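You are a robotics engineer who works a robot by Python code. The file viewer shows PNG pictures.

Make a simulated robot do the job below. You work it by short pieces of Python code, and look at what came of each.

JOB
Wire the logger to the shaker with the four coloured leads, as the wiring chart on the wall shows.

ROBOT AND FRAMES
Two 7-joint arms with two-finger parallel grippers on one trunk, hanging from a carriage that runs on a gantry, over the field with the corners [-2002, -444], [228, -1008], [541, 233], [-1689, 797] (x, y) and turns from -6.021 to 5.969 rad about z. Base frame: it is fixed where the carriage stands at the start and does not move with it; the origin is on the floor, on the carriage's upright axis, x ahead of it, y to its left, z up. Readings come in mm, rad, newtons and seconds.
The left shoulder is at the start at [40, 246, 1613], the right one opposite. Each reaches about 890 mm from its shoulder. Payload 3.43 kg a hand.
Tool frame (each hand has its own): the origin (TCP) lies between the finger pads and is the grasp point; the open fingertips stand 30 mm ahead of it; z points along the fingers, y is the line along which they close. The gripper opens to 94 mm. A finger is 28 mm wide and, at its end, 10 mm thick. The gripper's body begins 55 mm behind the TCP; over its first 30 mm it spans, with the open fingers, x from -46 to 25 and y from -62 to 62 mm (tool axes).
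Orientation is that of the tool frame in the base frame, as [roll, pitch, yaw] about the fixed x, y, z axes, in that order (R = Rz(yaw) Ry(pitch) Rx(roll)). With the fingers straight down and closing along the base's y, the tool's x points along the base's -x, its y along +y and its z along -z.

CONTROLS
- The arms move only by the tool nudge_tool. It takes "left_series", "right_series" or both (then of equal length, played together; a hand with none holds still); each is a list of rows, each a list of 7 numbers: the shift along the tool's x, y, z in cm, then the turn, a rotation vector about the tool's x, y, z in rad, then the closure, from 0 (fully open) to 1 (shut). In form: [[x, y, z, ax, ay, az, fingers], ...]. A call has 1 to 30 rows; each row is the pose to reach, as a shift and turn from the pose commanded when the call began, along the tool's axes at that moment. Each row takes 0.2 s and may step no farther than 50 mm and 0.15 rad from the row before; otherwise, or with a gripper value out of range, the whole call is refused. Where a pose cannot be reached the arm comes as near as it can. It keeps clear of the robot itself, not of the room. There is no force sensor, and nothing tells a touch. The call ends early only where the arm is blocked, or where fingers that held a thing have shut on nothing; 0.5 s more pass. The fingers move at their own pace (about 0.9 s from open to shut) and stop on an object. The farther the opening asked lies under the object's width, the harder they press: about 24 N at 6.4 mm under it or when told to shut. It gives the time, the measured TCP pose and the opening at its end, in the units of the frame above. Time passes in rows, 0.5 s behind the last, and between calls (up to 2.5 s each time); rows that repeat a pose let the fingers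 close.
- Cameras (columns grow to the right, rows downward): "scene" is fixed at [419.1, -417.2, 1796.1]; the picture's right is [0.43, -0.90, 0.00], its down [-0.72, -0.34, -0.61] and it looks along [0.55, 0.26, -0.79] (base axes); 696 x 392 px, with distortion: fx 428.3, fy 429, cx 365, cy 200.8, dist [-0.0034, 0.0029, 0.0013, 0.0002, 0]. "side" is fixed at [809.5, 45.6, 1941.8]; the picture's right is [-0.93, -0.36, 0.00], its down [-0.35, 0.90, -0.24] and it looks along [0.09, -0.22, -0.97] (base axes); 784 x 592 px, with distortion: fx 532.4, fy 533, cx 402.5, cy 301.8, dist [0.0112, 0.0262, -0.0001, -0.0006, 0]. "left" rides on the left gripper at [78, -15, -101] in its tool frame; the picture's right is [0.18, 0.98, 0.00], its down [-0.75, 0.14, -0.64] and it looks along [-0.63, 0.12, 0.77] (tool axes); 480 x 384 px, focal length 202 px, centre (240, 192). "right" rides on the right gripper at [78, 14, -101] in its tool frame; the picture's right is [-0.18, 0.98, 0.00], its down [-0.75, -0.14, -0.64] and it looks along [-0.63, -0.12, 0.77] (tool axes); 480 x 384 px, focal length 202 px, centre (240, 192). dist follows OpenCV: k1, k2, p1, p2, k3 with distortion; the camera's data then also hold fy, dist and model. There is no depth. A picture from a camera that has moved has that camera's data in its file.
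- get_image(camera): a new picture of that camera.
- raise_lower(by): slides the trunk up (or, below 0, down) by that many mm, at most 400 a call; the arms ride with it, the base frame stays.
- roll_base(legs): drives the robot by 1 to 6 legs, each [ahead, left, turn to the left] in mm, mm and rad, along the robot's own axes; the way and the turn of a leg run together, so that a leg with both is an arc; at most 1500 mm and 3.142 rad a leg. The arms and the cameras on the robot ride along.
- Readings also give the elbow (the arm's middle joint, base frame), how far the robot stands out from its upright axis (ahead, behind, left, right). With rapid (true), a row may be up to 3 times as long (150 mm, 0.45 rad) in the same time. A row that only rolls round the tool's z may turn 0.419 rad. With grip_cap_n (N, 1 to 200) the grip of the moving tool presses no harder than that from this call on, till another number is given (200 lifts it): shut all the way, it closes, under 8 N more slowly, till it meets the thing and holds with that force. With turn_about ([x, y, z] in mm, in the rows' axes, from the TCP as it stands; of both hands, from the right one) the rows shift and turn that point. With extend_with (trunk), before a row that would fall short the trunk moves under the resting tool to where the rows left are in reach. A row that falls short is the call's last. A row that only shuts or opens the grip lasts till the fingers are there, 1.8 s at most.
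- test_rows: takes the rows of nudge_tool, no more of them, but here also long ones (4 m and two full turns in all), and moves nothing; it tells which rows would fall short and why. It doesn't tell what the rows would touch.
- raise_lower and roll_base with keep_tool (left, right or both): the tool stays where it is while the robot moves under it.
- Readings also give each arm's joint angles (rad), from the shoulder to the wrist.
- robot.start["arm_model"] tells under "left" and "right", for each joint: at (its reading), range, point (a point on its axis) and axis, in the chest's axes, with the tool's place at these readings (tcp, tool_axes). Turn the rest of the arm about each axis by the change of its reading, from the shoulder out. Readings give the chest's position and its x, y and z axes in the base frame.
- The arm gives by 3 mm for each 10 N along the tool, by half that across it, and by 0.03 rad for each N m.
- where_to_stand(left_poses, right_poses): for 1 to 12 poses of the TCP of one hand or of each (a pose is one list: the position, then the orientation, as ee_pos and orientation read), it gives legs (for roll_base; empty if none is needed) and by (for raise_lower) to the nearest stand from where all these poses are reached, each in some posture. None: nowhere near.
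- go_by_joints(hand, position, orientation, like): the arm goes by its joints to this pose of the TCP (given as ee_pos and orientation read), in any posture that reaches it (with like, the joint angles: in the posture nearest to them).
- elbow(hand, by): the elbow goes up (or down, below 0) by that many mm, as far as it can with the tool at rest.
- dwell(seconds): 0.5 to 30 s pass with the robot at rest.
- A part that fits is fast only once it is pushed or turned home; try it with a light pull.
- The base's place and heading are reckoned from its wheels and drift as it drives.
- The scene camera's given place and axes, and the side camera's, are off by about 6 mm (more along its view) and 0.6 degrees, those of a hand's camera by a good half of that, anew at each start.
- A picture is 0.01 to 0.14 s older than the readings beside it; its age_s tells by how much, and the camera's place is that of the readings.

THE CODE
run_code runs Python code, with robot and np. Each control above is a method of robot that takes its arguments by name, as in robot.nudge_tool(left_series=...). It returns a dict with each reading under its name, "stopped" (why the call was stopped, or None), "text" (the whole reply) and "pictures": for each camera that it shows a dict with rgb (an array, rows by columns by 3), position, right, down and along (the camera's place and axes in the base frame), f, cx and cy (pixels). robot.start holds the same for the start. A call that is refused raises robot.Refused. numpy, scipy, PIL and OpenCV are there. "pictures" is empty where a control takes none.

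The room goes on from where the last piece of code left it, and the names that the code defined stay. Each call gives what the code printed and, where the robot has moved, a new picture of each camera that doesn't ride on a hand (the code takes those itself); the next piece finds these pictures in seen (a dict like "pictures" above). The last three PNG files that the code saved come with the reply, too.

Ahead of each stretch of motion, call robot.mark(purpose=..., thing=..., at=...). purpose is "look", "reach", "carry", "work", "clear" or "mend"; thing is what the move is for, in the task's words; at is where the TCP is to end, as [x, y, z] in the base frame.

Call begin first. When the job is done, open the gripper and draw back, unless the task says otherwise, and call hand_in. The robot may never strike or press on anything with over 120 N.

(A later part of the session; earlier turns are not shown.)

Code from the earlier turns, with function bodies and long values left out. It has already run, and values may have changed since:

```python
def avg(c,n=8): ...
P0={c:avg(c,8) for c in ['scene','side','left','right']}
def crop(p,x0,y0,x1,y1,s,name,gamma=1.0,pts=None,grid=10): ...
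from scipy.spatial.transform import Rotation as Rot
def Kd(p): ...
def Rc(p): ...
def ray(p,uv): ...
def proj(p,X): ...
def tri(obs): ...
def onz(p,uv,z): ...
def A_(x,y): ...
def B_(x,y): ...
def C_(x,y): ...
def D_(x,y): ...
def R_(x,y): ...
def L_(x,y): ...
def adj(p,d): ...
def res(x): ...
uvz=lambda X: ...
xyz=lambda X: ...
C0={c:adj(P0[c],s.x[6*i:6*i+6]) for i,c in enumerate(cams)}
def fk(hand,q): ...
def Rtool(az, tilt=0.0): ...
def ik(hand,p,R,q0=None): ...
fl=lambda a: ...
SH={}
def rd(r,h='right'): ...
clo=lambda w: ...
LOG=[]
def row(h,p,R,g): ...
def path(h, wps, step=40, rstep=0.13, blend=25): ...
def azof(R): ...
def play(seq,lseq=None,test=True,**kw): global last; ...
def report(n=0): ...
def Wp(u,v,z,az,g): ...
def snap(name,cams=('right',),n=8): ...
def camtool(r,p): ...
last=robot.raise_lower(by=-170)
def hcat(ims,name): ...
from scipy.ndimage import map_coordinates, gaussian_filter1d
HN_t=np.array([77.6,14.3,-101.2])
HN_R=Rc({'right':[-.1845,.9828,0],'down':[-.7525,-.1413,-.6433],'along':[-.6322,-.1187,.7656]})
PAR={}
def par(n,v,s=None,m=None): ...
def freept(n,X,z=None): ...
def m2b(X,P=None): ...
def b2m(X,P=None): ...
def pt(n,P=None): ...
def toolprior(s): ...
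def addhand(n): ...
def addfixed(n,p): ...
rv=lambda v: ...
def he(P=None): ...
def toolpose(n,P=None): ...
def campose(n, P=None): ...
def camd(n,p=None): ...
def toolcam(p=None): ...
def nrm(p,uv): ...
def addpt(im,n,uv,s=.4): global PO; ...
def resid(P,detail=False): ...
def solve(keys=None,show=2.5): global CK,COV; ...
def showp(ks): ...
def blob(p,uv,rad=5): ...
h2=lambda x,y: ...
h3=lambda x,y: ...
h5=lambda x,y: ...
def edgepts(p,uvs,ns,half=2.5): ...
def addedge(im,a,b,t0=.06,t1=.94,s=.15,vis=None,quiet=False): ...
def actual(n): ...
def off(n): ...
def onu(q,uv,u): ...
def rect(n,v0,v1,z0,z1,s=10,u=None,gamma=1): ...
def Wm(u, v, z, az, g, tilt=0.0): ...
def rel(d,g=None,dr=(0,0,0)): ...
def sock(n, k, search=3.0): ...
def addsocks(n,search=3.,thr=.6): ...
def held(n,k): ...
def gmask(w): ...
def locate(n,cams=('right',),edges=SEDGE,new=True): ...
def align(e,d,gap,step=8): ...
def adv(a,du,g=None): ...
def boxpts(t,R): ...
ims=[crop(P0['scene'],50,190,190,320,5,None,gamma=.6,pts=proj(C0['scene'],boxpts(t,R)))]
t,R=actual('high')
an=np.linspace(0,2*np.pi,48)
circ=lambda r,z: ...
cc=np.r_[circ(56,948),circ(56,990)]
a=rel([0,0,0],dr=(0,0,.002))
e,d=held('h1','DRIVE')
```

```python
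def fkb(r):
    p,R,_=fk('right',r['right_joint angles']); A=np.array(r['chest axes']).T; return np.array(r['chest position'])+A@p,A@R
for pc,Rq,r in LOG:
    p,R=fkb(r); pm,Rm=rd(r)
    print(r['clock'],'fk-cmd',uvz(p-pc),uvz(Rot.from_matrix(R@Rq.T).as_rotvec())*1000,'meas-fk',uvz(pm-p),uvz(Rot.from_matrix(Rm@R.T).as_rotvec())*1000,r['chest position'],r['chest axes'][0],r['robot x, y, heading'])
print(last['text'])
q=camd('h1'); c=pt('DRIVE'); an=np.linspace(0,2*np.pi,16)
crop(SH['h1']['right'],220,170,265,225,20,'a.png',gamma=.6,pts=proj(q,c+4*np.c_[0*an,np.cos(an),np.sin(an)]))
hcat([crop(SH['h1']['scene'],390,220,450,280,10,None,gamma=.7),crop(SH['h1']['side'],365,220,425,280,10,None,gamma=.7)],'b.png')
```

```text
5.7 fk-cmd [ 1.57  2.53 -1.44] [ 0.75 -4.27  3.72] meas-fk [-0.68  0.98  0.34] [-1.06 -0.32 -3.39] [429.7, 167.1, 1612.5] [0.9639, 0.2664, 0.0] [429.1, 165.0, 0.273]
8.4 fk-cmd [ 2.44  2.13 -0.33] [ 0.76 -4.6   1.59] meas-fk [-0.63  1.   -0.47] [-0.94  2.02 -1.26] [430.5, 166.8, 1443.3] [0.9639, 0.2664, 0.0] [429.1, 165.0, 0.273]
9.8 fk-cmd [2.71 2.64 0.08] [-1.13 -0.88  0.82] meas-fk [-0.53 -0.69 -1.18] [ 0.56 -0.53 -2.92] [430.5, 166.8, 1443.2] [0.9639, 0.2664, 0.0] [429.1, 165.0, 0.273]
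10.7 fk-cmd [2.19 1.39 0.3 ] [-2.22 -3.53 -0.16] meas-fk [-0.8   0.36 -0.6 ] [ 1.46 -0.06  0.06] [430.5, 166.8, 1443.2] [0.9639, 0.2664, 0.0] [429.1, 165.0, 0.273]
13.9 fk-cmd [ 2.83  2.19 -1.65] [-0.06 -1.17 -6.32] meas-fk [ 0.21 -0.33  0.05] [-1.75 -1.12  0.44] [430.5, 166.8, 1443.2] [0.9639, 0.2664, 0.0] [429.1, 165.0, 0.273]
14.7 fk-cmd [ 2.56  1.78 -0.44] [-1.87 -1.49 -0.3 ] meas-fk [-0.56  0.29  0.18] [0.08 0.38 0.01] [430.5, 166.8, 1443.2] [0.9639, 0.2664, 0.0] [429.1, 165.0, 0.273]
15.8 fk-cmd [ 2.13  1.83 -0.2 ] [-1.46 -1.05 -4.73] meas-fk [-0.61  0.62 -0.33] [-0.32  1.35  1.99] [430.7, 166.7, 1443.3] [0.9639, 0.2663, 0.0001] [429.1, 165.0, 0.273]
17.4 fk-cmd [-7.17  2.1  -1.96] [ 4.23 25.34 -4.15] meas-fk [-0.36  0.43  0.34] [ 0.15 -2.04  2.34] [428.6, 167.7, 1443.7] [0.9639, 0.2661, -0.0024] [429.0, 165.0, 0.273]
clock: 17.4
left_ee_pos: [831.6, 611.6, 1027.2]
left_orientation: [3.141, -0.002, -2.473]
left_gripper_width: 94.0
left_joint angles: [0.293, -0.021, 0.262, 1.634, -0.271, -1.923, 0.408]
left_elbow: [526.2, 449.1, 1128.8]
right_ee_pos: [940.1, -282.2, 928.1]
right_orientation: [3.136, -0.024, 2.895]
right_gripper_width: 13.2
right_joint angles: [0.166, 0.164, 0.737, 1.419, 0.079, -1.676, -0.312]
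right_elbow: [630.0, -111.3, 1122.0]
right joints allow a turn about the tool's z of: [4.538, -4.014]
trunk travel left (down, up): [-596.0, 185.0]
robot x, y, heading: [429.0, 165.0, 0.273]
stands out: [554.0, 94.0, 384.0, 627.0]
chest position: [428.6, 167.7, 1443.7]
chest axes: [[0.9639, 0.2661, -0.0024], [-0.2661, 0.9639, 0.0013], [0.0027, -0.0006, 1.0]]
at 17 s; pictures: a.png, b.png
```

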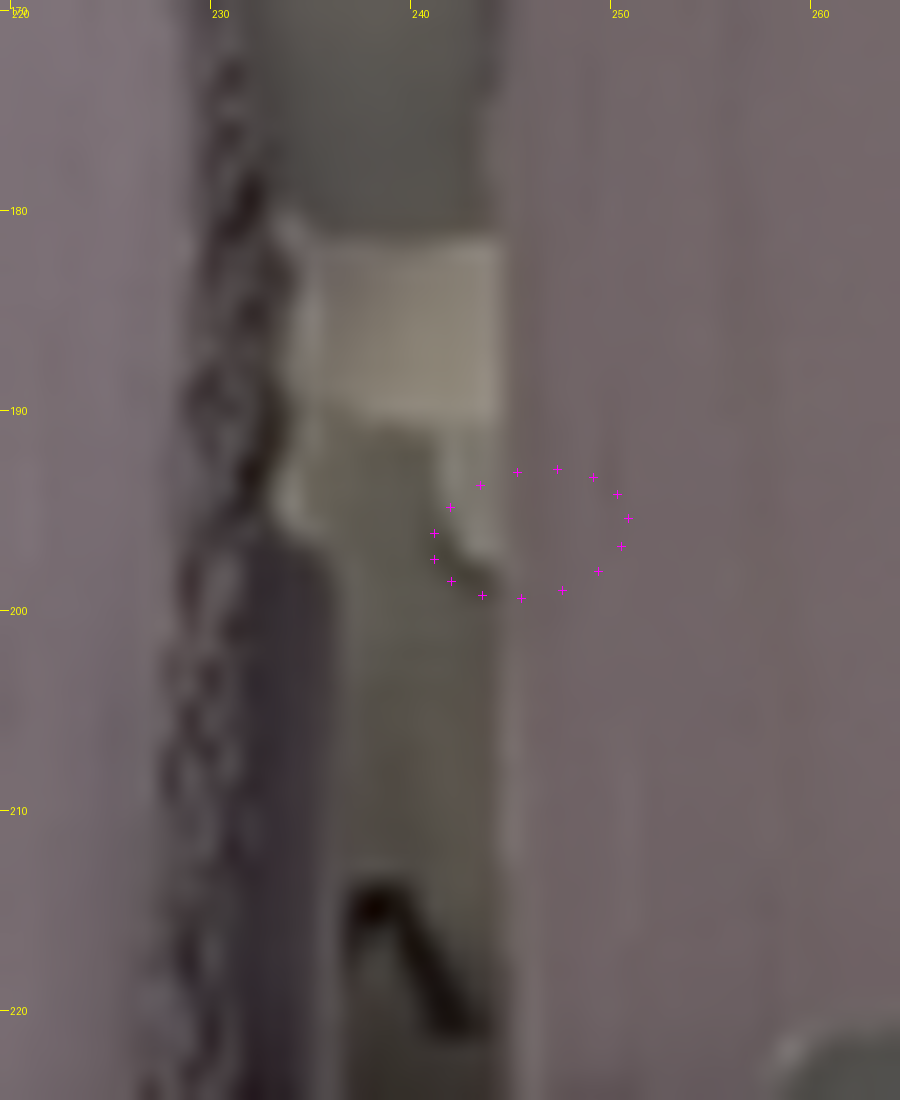

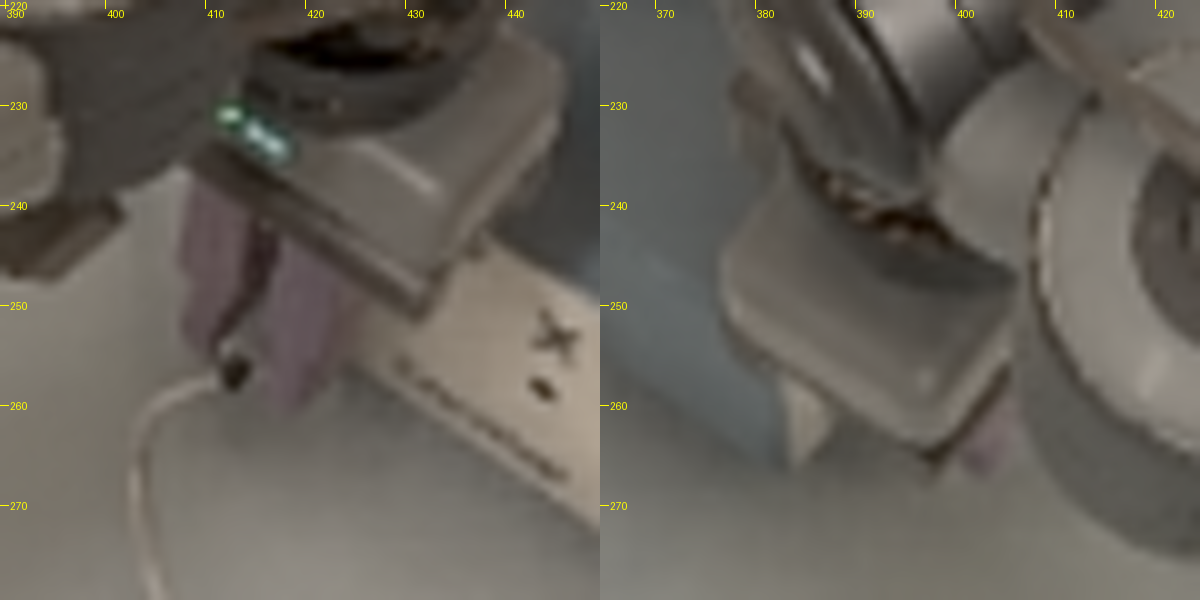

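```python
def toolprior(s):
    t,R=rd(s['r']); p=s['right']; R2=Rc(p)@HN_R.T; t3,R3=fkb(s['r']); U_,_,V_=np.linalg.svd(R3); R3=U_@V_
    Rm=Rot.from_matrix([R,R2,R3]).mean().as_matrix(); return (t+p['position']-Rm@HN_t+t3+xyz([0,.3,-.5]))/3,Rm
CH0=np.array([430.5,166.8,1443.2])
def load(r=None):
    r=r or last; print('chest shift',uvz(np.array(r['chest position'])-CH0),'tilt mrad',uvz(r['chest axes'][2])[:2]*1000)
load()
robot.mark(purpose='work',thing='light pull on the grey plug in DRIVE',at=fl(m2b([979.5,PAR['vD'],927])))
play([rel(np.array([-11,0,-2.3])*f,dr=(0,.025*f,0)) for f in(.4,.8,1)])
load(); locate('t1'); e,d=held('t1','DRIVE')
def ringpts(n,k,r=4): return proj(camd(n),pt(k)+r*np.c_[0*an,np.cos(an),np.sin(an)])
hcat([crop(SH[n]['right'],210,135,270,235,10,None,gamma=.6,pts=ringpts(n,'DRIVE')) for n in('h1','t1')],'c.png')
```

```text
chest shift [-2.06  0.41  0.5 ] tilt mrad [2.76 0.08]
t=18.2 n=3 stop=None cmd [977.13 -45.61 927.42] meas-cmd [3.51 2.75 0.98] rot mrad [-4.86 -2.71 -4.63] w 13.1 q [0.152, 0.159, 0.73, 1.433, 0.082, -1.676, -0.305] chest z 1443.4
chest shift [-1.46  0.87  0.2 ] tilt mrad [-0.12  0.07]
X [176.05 205.36] 0.98 [ 0.3  -1.04] | Y [123.99 212.54] 0.98 [-0.58 -1.07] | Z [ 75.35 219.24] 0.99 [-1.19 -1.1 ] | 
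rms 0.67 496 big: []
t1 P_l0 P_r0 81 0.12 | t1 P_r P_r0 70 0.13 | t1 P_l P_r 62 0.08 | rms 0.68 502 big: []
t1 tcp [981.65 -43.27 926.98] socket-tip [-23.47  -0.03   2.92] plug yaw,pitch mrad [ -1.03 -23.7 ] off [ 4.51  2.34 -0.44] [-3.03 -2.01 -3.91]
at 18 s; pictures: scene, side, c.png
```

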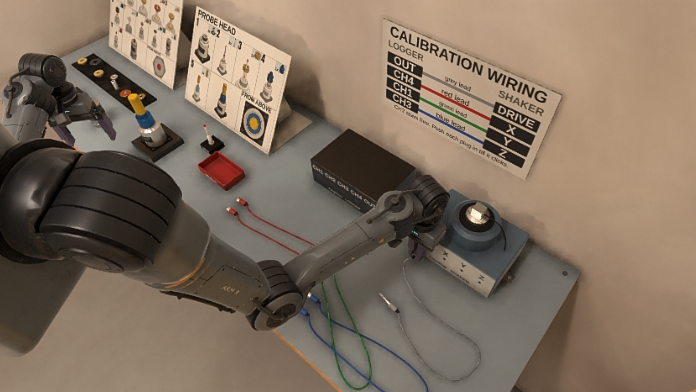

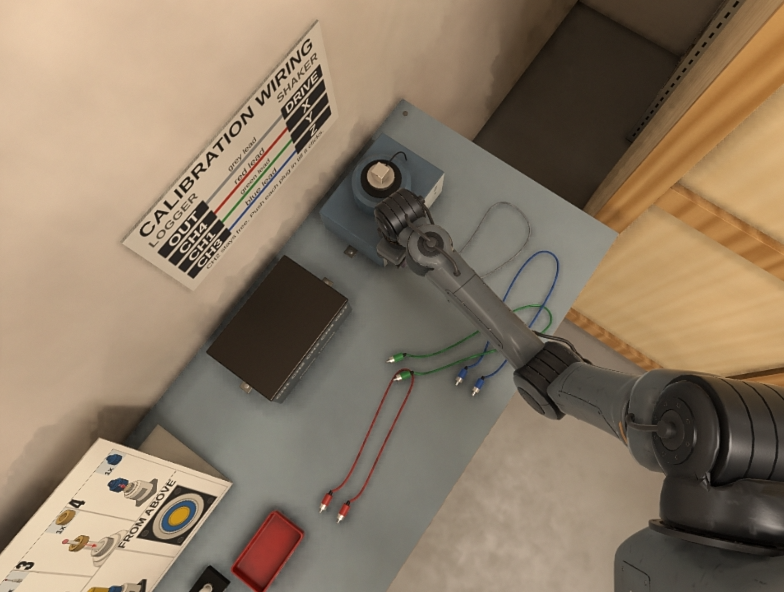

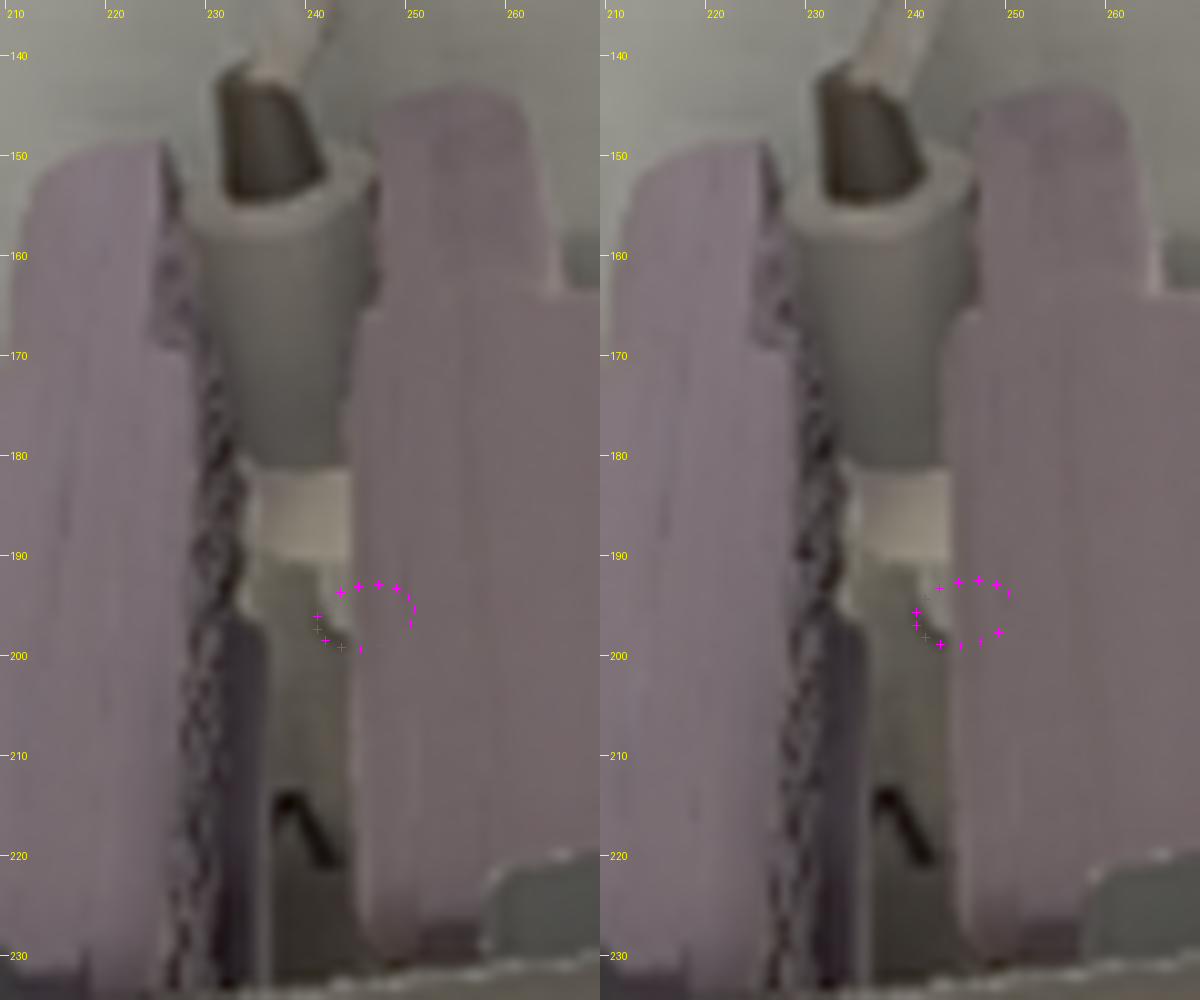

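```python
g=robot.get_image(camera='right')['pictures']['right']; print(g['position'],SH['t1']['right']['position'])
play([rel(np.array([-3,0,0])*f) for f in(.6,1)])
load(); locate('t1b'); e,d=held('t1b','DRIVE')
hcat([crop(SH[n]['right'],210,135,270,235,10,None,gamma=.6,pts=ringpts(n,'DRIVE')) for n in('t1','t1b')],'c.png')
print(last['text'])
```

```text
[ 872.4 -248.4 1029.6] [ 872.4 -248.4 1029.6]
t=19.1 n=2 stop=None cmd [974.13 -45.61 927.42] meas-cmd [ 5.03  1.65 -0.72] rot mrad [ 6.33 -5.7  -1.89] w 13.1 q [0.15, 0.152, 0.742, 1.44, 0.077, -1.676, -0.316] chest z 1443.4
chest shift [-1.12  1.16  0.2 ] tilt mrad [-0.78 -0.2 ]
X [176.58 206.45] 0.98 [-0.1  -1.83] | Y [124.46 213.72] 0.98 [-0.92 -1.9 ] | Z [ 75.58 220.54] 0.99 [-1.42 -1.96] | 
rms 0.68 514 big: []
t1b P_l0 P_r0 81 0.13 | t1b P_r P_r0 67 0.23 | t1b P_l P_r 62 0.1 | rms 0.68 520 big: []
t1b tcp [980.13 -43.53 927.41] socket-tip [-22.03  -0.12   2.34] plug yaw,pitch mrad [  2.22 -20.64] off [ 5.99  2.08 -0.01] [ 4.98 -5.05 -0.84]
clock: 19.1
left_ee_pos: [835.1, 609.4, 1030.0]
left_orientation: [-3.138, 0.0, -2.473]
left_gripper_width: 94.0
left_joint angles: [0.293, -0.021, 0.262, 1.634, -0.271, -1.923, 0.408]
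left_elbow: [521.8, 450.1, 1126.1]
right_ee_pos: [938.5, -282.7, 926.7]
right_orientation: [3.134, -0.02, 2.895]
right_gripper_width: 13.1
right_joint angles: [0.15, 0.152, 0.742, 1.44, 0.077, -1.676, -0.316]
right_elbow: [625.7, -109.0, 1117.0]
right joints allow a turn about the tool's z of: [4.363, -3.84]
trunk travel left (down, up): [-596.0, 185.0]
robot x, y, heading: [430.9, 167.9, 0.271]
stands out: [557.0, 94.0, 382.0, 626.0]
chest position: [429.7, 168.2, 1443.4]
chest axes: [[0.9638, 0.2665, 0.0008], [-0.2665, 0.9638, -0.0002], [-0.0008, 0.0, 1.0]]
at 19 s; pictures: scene, side, c.png
```

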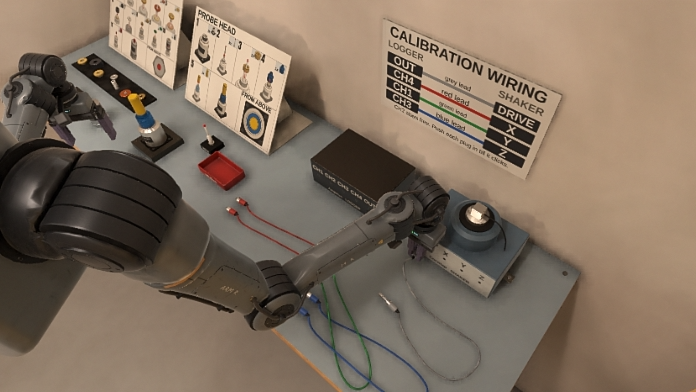

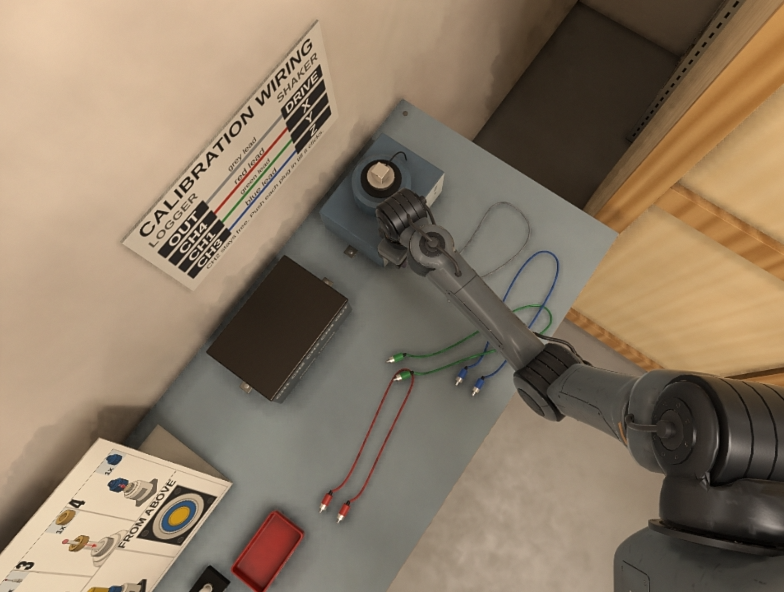

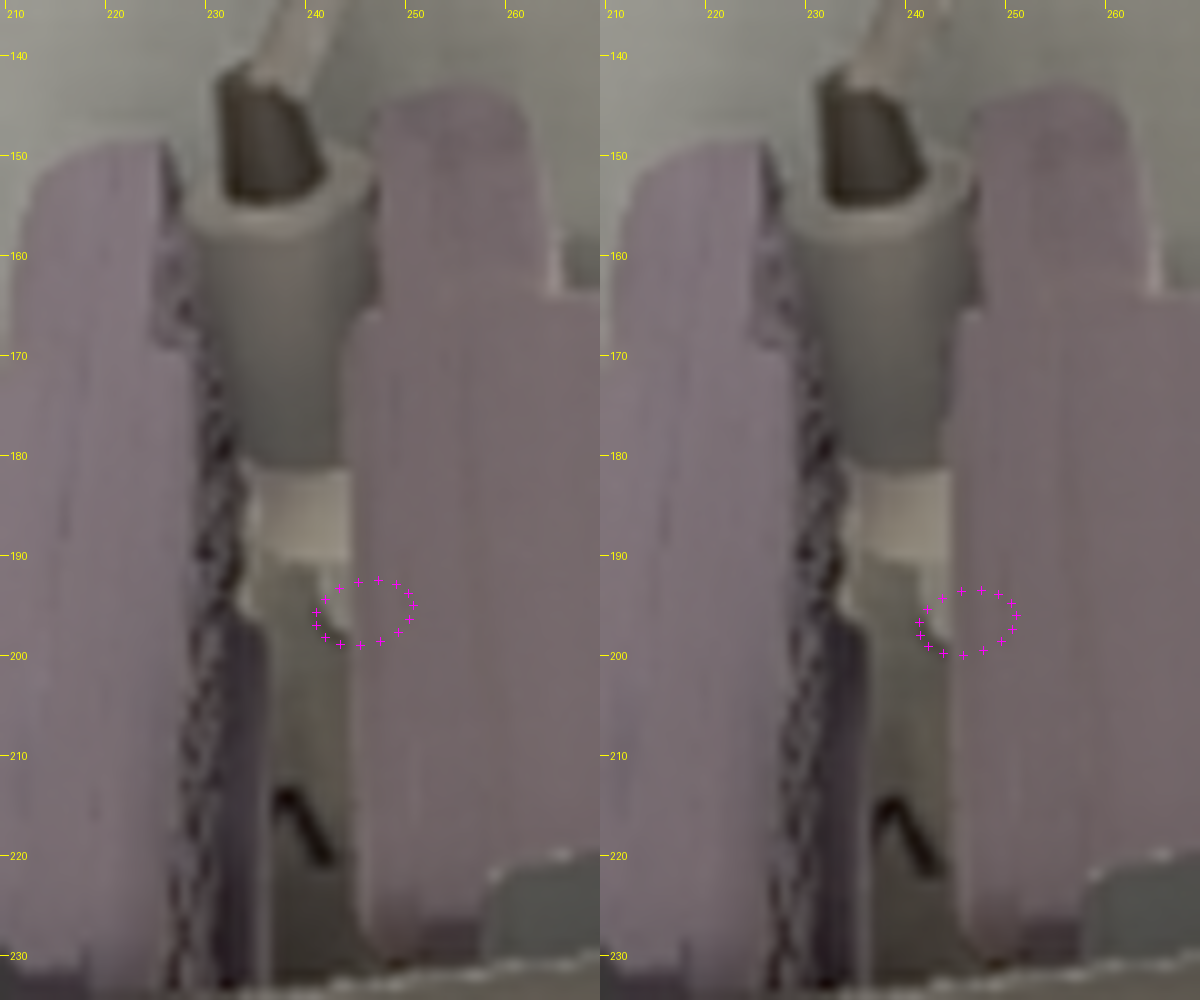

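```python
def prof(n,r,yoff=-1.5,z=24.4,x0=-45,x1=30):
    xs=np.arange(x0,x1,.05); tc=toolcam(); g=SH[n]['right']['f32'].mean(2); o=0
    for y in(yoff-1,yoff,yoff+1):
        uv=proj(tc,np.c_[xs,0*xs+y,0*xs+z-np.sqrt(r*r-y*y)]); o=o+map_coordinates(g,[uv[:,1],uv[:,0]],order=3)/3
    return xs,o
def ed(xs,o,a,b,sg):
    g=sg*gaussian_filter1d(o,8,order=1); m=(xs>a)&(xs<b); i=np.where(m)[0][g[m].argmax()]; w=np.clip(g[i-25:i+26]-.5*g[i],0,None); return w@xs[i-25:i+26]/w.sum()
for n in('c1','p1','q1','i1','h1','t1','t1b'):
    xs,o=prof(n,7); x2,o2=prof(n,3.5,0); sh=3.3 if n[0] in 'ht' else 0
    f=[ed(xs,o,-24+sh,-17+sh,1),ed(xs,o,-14+sh,-8+sh,-1),ed(xs,o,6+sh,9.5+sh,1),ed(x2,o2,5+sh,11+sh,-1),ed(x2,o2,13+sh,19+sh,1)]
    t,R=actual(n); uv=proj(toolcam(),[f[0],0,17.4])[0]
    print(n,np.array(f),'collar u if level',onz(camd(n),uv,PAR['Hz']+7))
hcat([crop(SH[n]['right'],222,135,252,205,14,None,gamma=.5) for n in('i1','h1','t1b')],'c.png')
```

```text
c1 [-19.89 -11.57   5.7    8.3   16.95] collar u if level [880.39 -92.33 911.36]
p1 [-19.85 -11.62   7.47   8.4   17.26] collar u if level [964.18 -43.48 911.36]
q1 [-19.83 -11.63   7.54   8.39  19.24] collar u if level [975.1  -43.53 911.36]
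i1 [-19.83 -11.64   7.48   8.35  19.24] collar u if level [983.09 -43.39 911.36]
h1 [-16.99  -8.33  12.    12.17  21.46] collar u if level [996.15 -43.08 911.36]
t1 [-17.    -8.51  12.16  11.96  22.41] collar u if level [996.53 -43.04 911.36]
t1b [-17.02  -8.63  11.41  11.81  20.75] collar u if level [995.44 -43.18 911.36]
at 19 s; pictures: c.png
```

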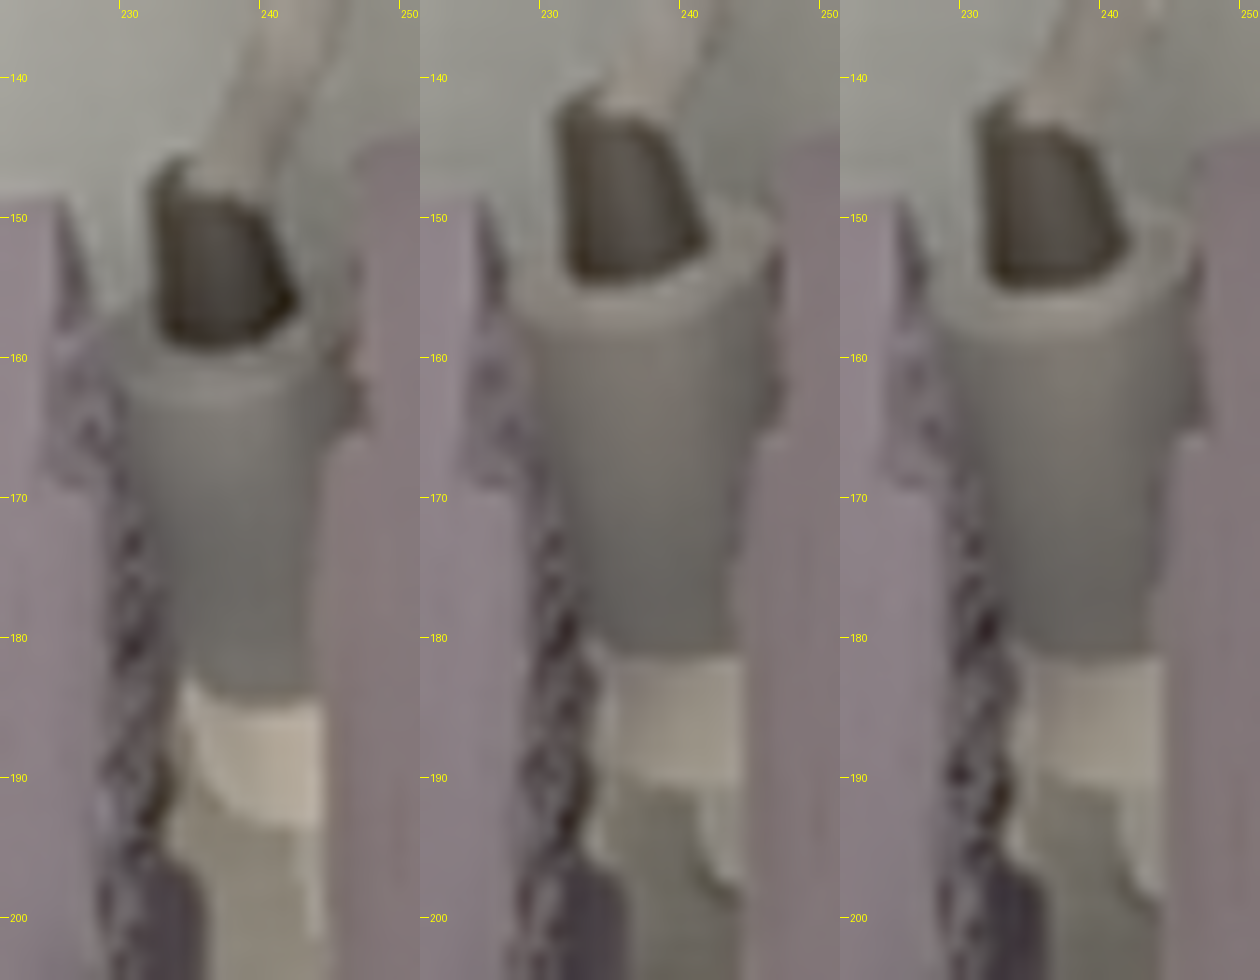

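```python
robot.mark(purpose='mend',thing='grip the grey plug farther back',at=fl(m2b([975,PAR['vD'],928.8])))
play([rel([0,0,0],clo(24)),rel([-1.5,0,2.3],clo(24),dr=(0,-.025,0))])
load(); locate('o1',('right','scene','side')); e,d=held('o1','DRIVE')
crop(SH['o1']['right'],205,130,285,230,12,'c.png',gamma=.6,pts=ringpts('o1','DRIVE'))
def gap(n,k,lo=-16,hi=1,show=True):
    # edges along the top of a level plug in socket k, as distance from the panel
    q=camd(n); c=pt(k); xs=np.arange(-60,8,.05); g=q['f32']; o=0
    for y in(-3.5,-2.5,-1.5):
        uv=proj(q,c+np.c_[xs,0*xs+y,0*xs+np.sqrt(49-y*y)]); o=o+np.array([map_coordinates(g[...,j],[uv[:,1],uv[:,0]],order=3) for j in range(3)])/3
    gr=gaussian_filter1d(o,8,axis=1,order=1)*20; m=np.linalg.norm(gr,axis=0)
    from scipy.signal import find_peaks
    pk=find_peaks(m,height=8,distance=20)[0]; print(n,k,'edges',[(round(float(xs[i]),2),int(gr[:,i].mean())) for i in pk])
for n in('h1','t1','t1b','o1'): gap(n,'DRIVE')
```

```text
t=20.3 n=2 stop=None cmd [972.63 -45.61 929.72] meas-cmd [2.34 2.76 0.18] rot mrad [ 1.4  -1.71 -1.75] w 24.4 q [0.134, 0.133, 0.752, 1.478, 0.077, -1.667, -0.321] chest z 1443.4
chest shift [-1.89  0.96  0.2 ] tilt mrad [ 0.12 -0.07]
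Y [128.97 215.38] 0.98 [-0.07 -0.33] | Z [ 81.32 221.95] 0.98 [-0.35 -0.31] | 
rms 0.68 530 big: []
o1 P_l0 P_r0 72 0.13 | o1 P_r P_r0 66 0.21 | o1 P_l P_r 53 0.11 | rms 0.68 536 big: []
o1 tcp [974.48 -43.35 929.34] socket-tip [-16.92  -0.22  -0.67] plug yaw,pitch mrad [1.61 1.13] off [ 1.85  2.26 -0.38] [ 2.81 -1.83 -1.34]
h1 DRIVE edges [(-50.5, -6), (-47.35, -6), (-45.05, -4), (-43.8, -6), (-41.85, 15), (-39.4, -10), (-19.85, 18), (-13.15, 4), (-11.4, -20), (-4.85, -10), (-3.05, 5)]
t1 DRIVE edges [(-50.1, -5), (-47.15, -6), (-45.05, -6), (-41.45, 16), (-39.3, -15), (-19.4, 17), (-16.3, 5), (-12.8, 5), (-11.0, -20), (-4.55, -8), (-2.75, 4)]
t1b DRIVE edges [(-51.5, -7), (-48.55, -5), (-45.6, -6), (-42.5, 18), (-39.8, -12), (-20.3, 17), (-12.1, -19), (-4.65, -9)]
o1 DRIVE edges [(-50.65, -5), (-47.85, -5), (-44.45, 22), (-41.75, -20), (-21.9, 39), (-13.55, -35), (-5.65, -7)]
at 20 s; pictures: scene, side, c.png
```

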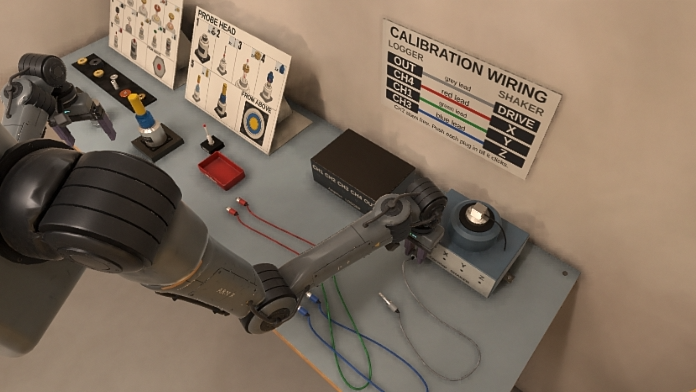

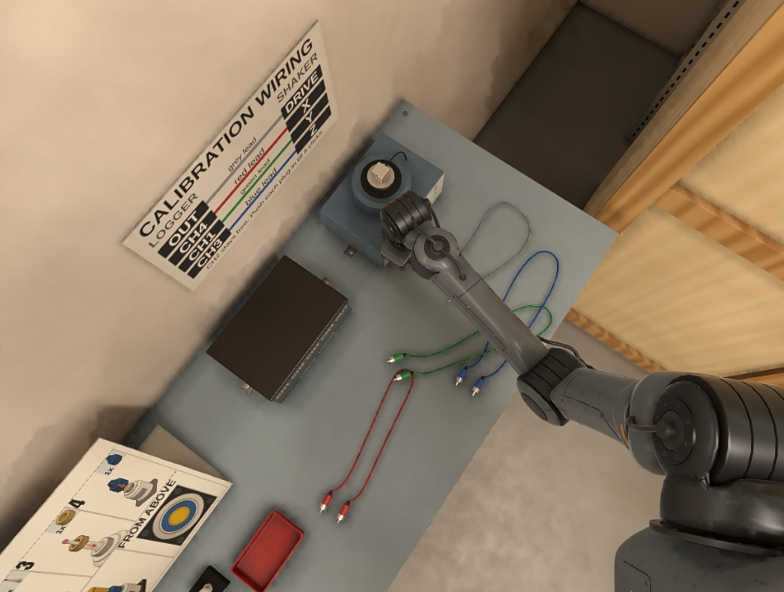

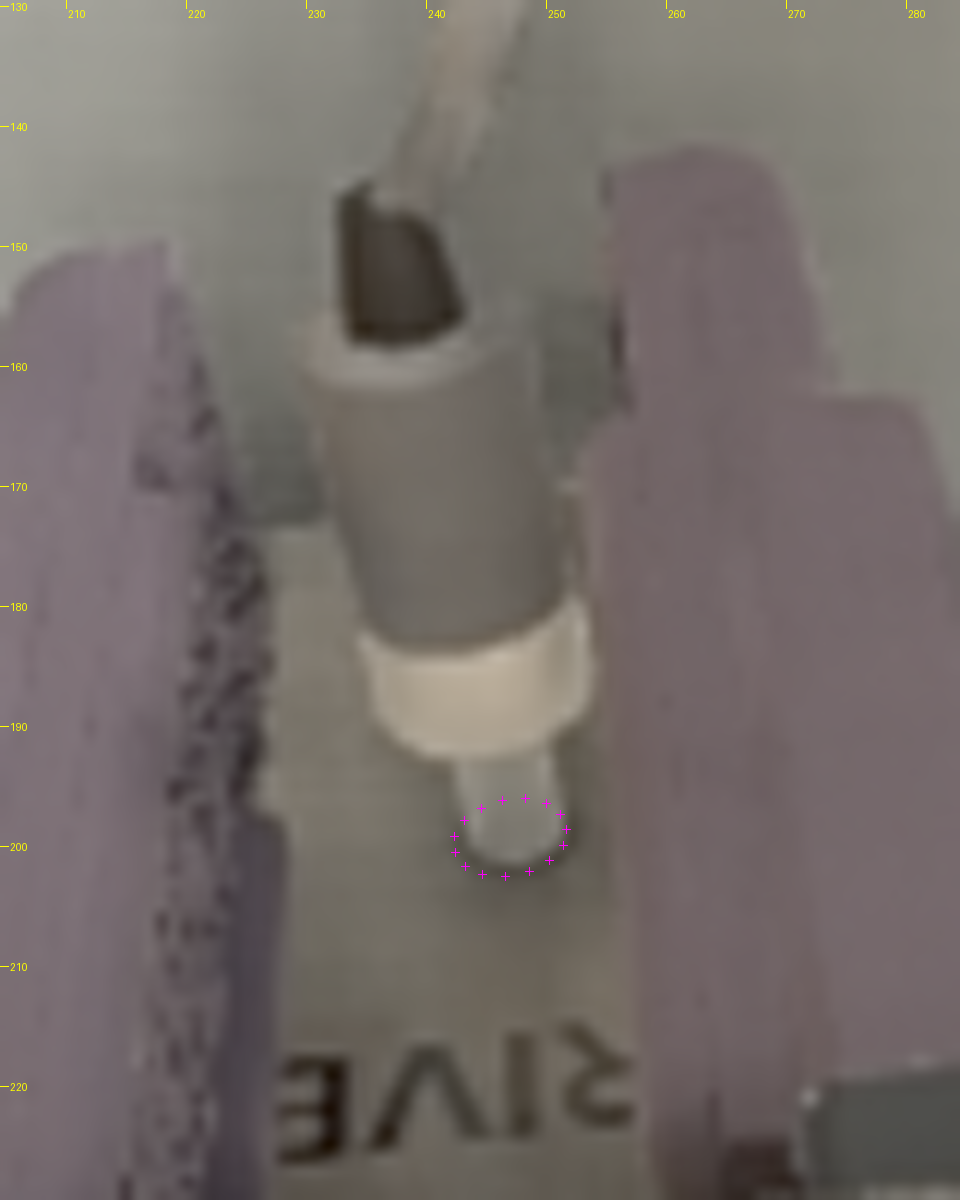

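```python
robot.mark(purpose='work',thing='push grey plug home in shaker DRIVE',at=fl(m2b([987,PAR['vD'],929])))
def ff(a,du,F):
    # advance du with allowance for the arm's give under F newtons
    th=-.00055*F; return (a[0]+xyz([du+th*24.5,0,.035*F]),rv(xyz([0,th,0]))@a[1],a[2])
a=rel([-1,-.1,-.5],1.)
play([rel([-1,-.1,-.5]),a,ff(a,2,6),ff(a,5,11),ff(a,8,12)])
load(); locate('h2'); e,d=held('h2','DRIVE'); gap('h2','DRIVE')
hcat([crop(SH[n]['right'],210,135,270,235,10,None,gamma=.6,pts=ringpts(n,'DRIVE')) for n in('o1','h2')],'c.png')
```

```text
t=22.2 n=5 stop=None cmd [979.47 -45.71 929.64] meas-cmd [-4.21  2.11 -0.94] rot mrad [ 3.39  9.9  -1.74] w 13.6 q [0.145, 0.14, 0.75, 1.463, 0.077, -1.667, -0.321] chest z 1443.8
chest shift [-2.11  0.6   0.6 ] tilt mrad [ 1.58 -0.12]
X [178.89 208.57] 0.97 [1.33 0.57] | Y [127.65 215.67] 0.98 [1.04 0.59] | Z [ 79.52 222.35] 0.98 [1.1  0.63] | 
rms 0.68 548 big: []
h2 P_l0 P_r0 78 0.13 | h2 P_r P_r0 68 0.22 | h2 P_l P_r 55 0.1 | rms 0.69 554 big: []
h2 tcp [975.96 -43.77 928.13] socket-tip [-18.29   0.14   0.78] plug yaw,pitch mrad [ 1.63 -3.62] off [-3.51  1.94 -1.52] [ 5.05  9.52 -1.31]
h2 DRIVE edges [(-51.4, -10), (-47.65, -6), (-45.3, -9), (-42.25, 25), (-39.35, -14), (-19.85, 26), (-11.25, -18), (-6.85, -6), (-5.2, -10), (-3.35, 5)]
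at 22 s; pictures: scene, side, c.png
```

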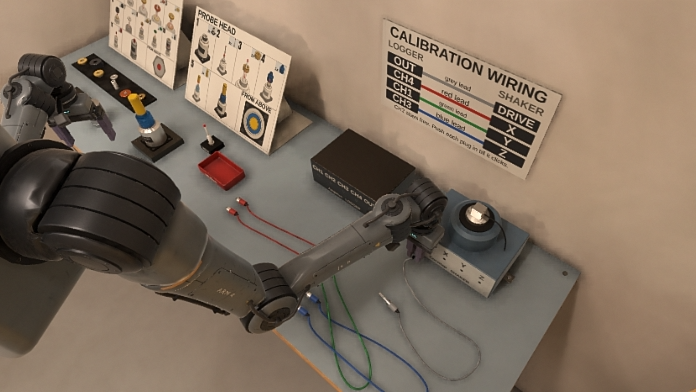

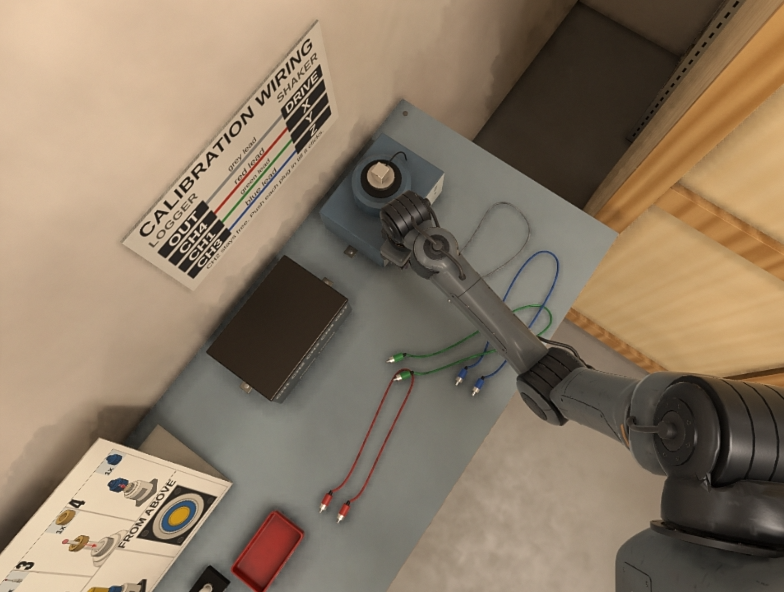

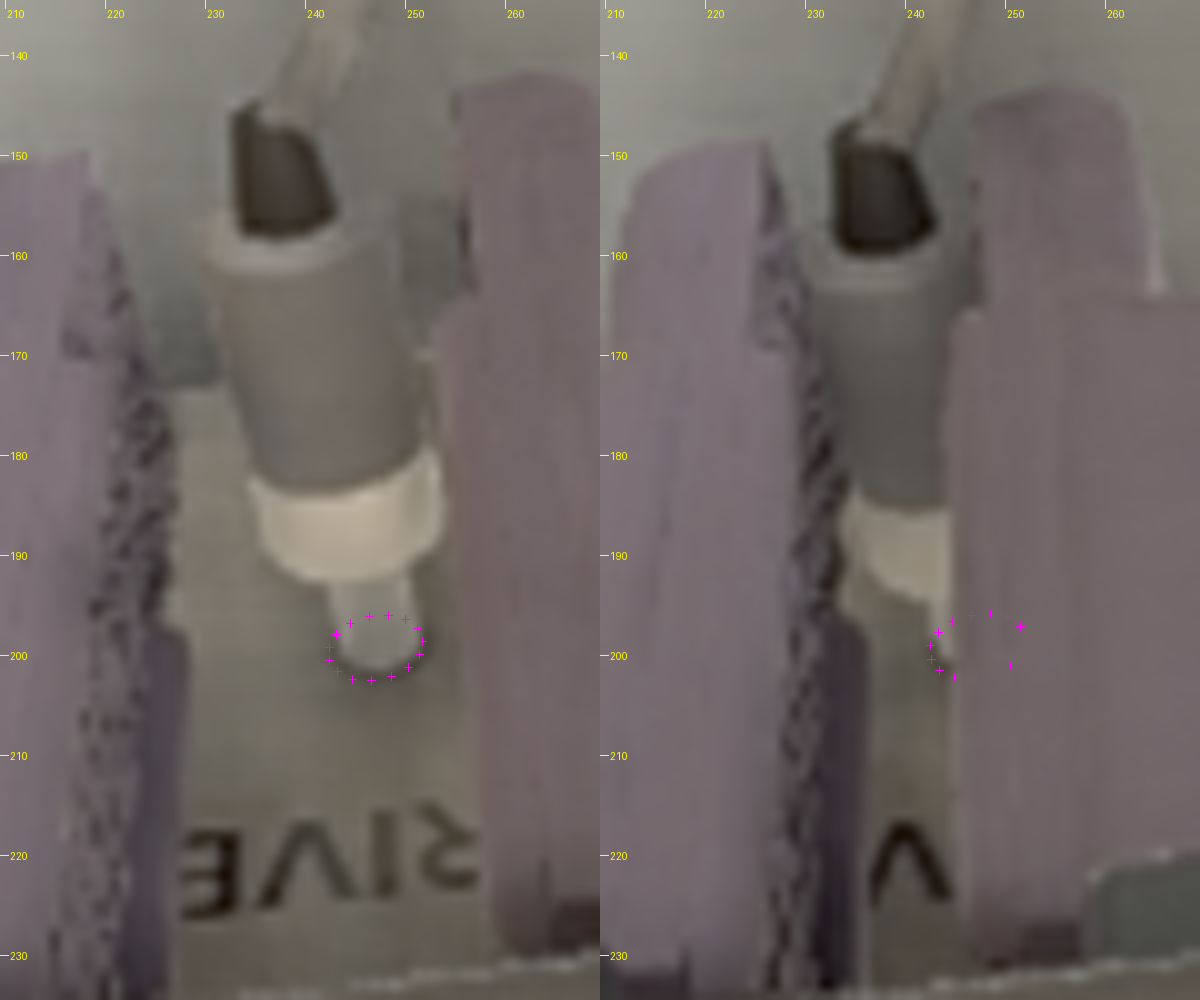

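```python
def ff(a,du,F):
    th=-.00055*F; return (a[0]+xyz([du+th*24.5,0,.05*F]),rv(xyz([0,th,0]))@a[1],a[2])
play([ff(a,10,24),ff(a,11.5,33)])
load(); locate('h3'); e,d=held('h3','DRIVE'); gap('h3','DRIVE')
hcat([crop(SH[n]['right'],210,135,270,235,10,None,gamma=.6,pts=ringpts(n,'DRIVE')) for n in('h2','h3')],'c.png')
```

```text
t=22.8 n=2 stop=None cmd [982.69 -45.71 930.87] meas-cmd [-7.19  2.79 -2.47] rot mrad [ 3.41 19.45 -1.72] w 13.5 q [0.148, 0.141, 0.75, 1.459, 0.077, -1.665, -0.321] chest z 1443.6
chest shift [-2.6   0.48  0.4 ] tilt mrad [2.16 0.03]
X [178.3  207.81] 0.98 [ 0.81 -0.89] | Y [126.83 215.01] 0.98 [ 0.16 -0.84] | Z [ 78.52 221.75] 0.99 [-0.18 -0.83] | 
rms 0.69 566 big: []
h3 P_l0 P_r0 77 0.12 | h3 P_r P_r0 68 0.25 | h3 P_l P_r 56 0.1 | rms 0.7 572 big: []
h3 tcp [977.06 -43.71 927.85] socket-tip [-19.43   0.1    0.96] plug yaw,pitch mrad [ 1.26 -1.66] off [-5.63  2.   -3.03] [ 4.96 19.11 -1.65]
h3 DRIVE edges [(-50.5, -8), (-46.8, -5), (-44.35, -7), (-41.3, 21), (-38.45, -11), (-19.1, 27), (-10.45, -19), (-5.3, -12)]
at 23 s; pictures: scene, side, c.png
```

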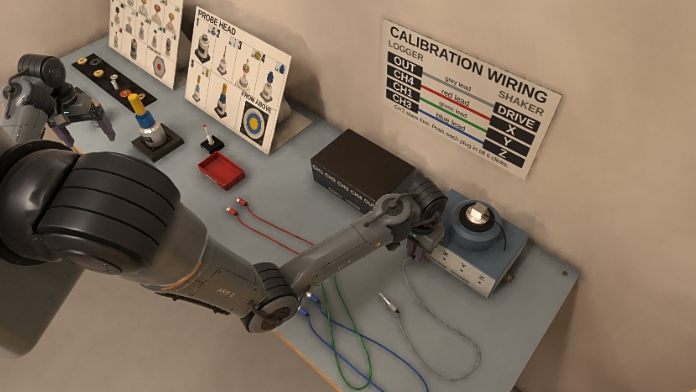

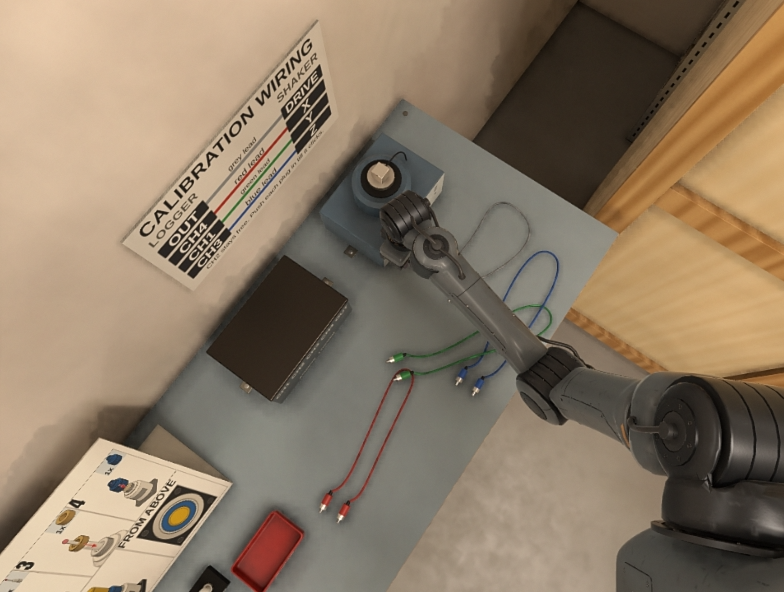

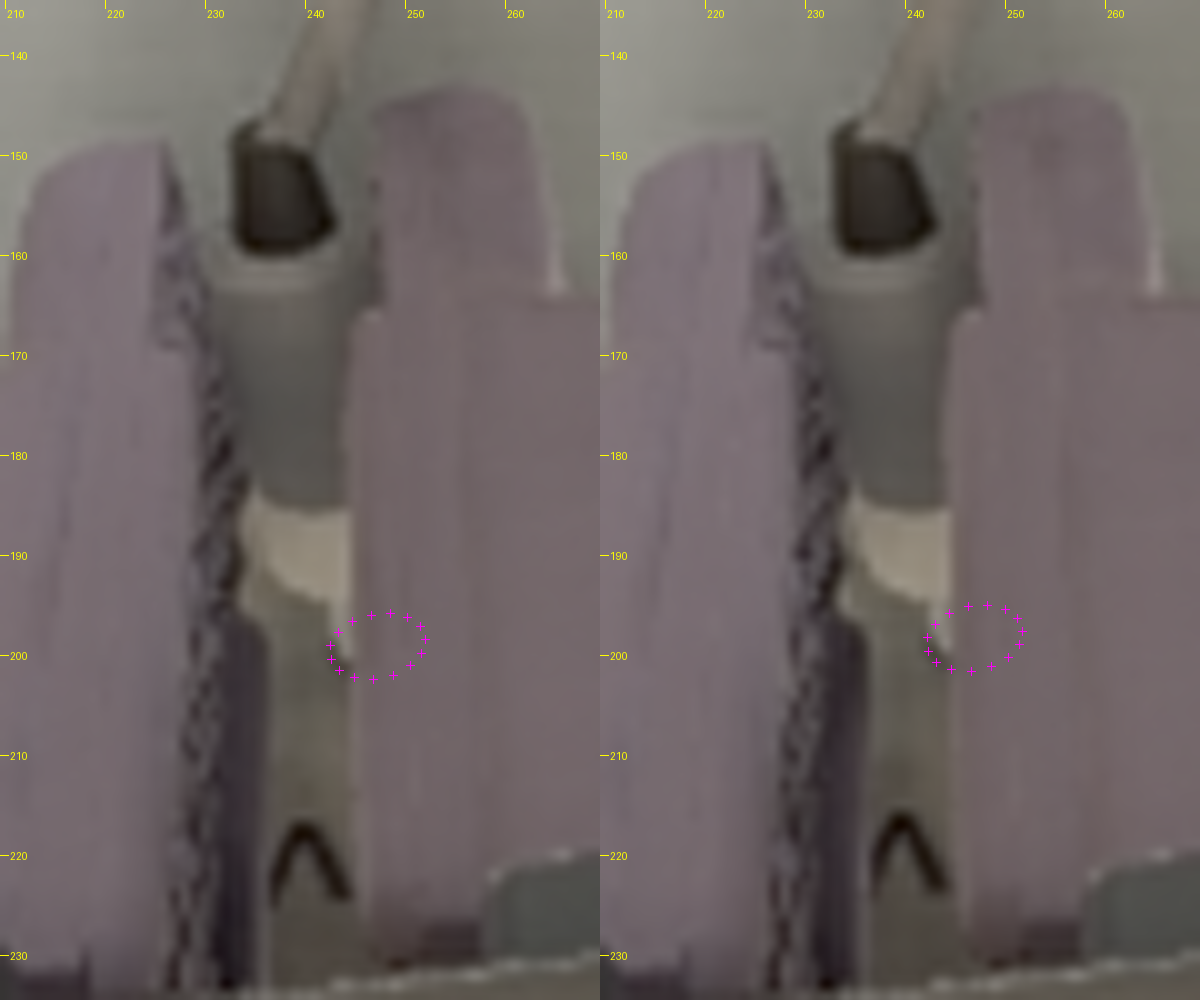

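```python
play([rel([0,0,1.5]),rel([1,0,2.5]),rel([1.5,0,2.5])])
load(); locate('h4'); e,d=held('h4','DRIVE'); gap('h4','DRIVE')
def inhand(n,sh=0):
    xs,o=prof(n,7); x2,o2=prof(n,3.5,0)
    f=[ed(xs,o,-24+sh,-17+sh,1),ed(xs,o,-14+sh,-8+sh,-1),ed(x2,o2,5+sh,11+sh,-1)]; print(n,'in hand',np.array(f))
for n in('i1','o1','h2','h3','h4'): inhand(n)
hcat([crop(SH[n]['right'],210,135,270,235,10,None,gamma=.6,pts=ringpts(n,'DRIVE')) for n in('h3','h4')],'c.png')
```

```text
t=23.7 n=3 stop=None cmd [984.19 -45.71 933.37] meas-cmd [-3.54  2.85 -4.07] rot mrad [ 4.42 18.45 -2.71] w 13.5 q [0.154, 0.148, 0.747, 1.449, 0.077, -1.662, -0.318] chest z 1443.6
chest shift [-1.8   0.58  0.4 ] tilt mrad [ 1.55 -0.02]
X [176.4  203.79] 0.98 [0.98 0.76] | Y [124.4  211.18] 0.98 [0.64 0.76] | Z [ 75.7  218.07] 0.99 [0.65 0.72] | 
rms 0.7 584 big: []
h4 P_l0 P_r0 78 0.11 | h4 P_r P_r0 69 0.22 | h4 P_l P_r 62 0.1 | h4 P_l P_l0 8 0.06 | rms 0.7 592 big: []
h4 tcp [981.28 -43.51 928.49] socket-tip [-23.68  -0.07   0.27] plug yaw,pitch mrad [ 0.99 -0.53] off [-2.91  2.2  -4.89] [ 4.39 17.98 -1.92]
h4 DRIVE edges [(-46.05, -6), (-45.0, -6), (-43.2, -5), (-41.85, -5), (-40.2, -6), (-36.7, 22), (-33.75, -17), (-14.15, 26), (-5.4, -28), (-2.4, 5)]
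i1 in hand [-19.83 -11.64   8.35]
o1 in hand [-18.9  -10.7    9.24]
h2 in hand [-20.87 -12.31   7.85]
h3 in hand [-20.75 -12.23   7.89]
h4 in hand [-21.11 -12.35   7.74]
at 24 s; pictures: scene, side, c.png
```

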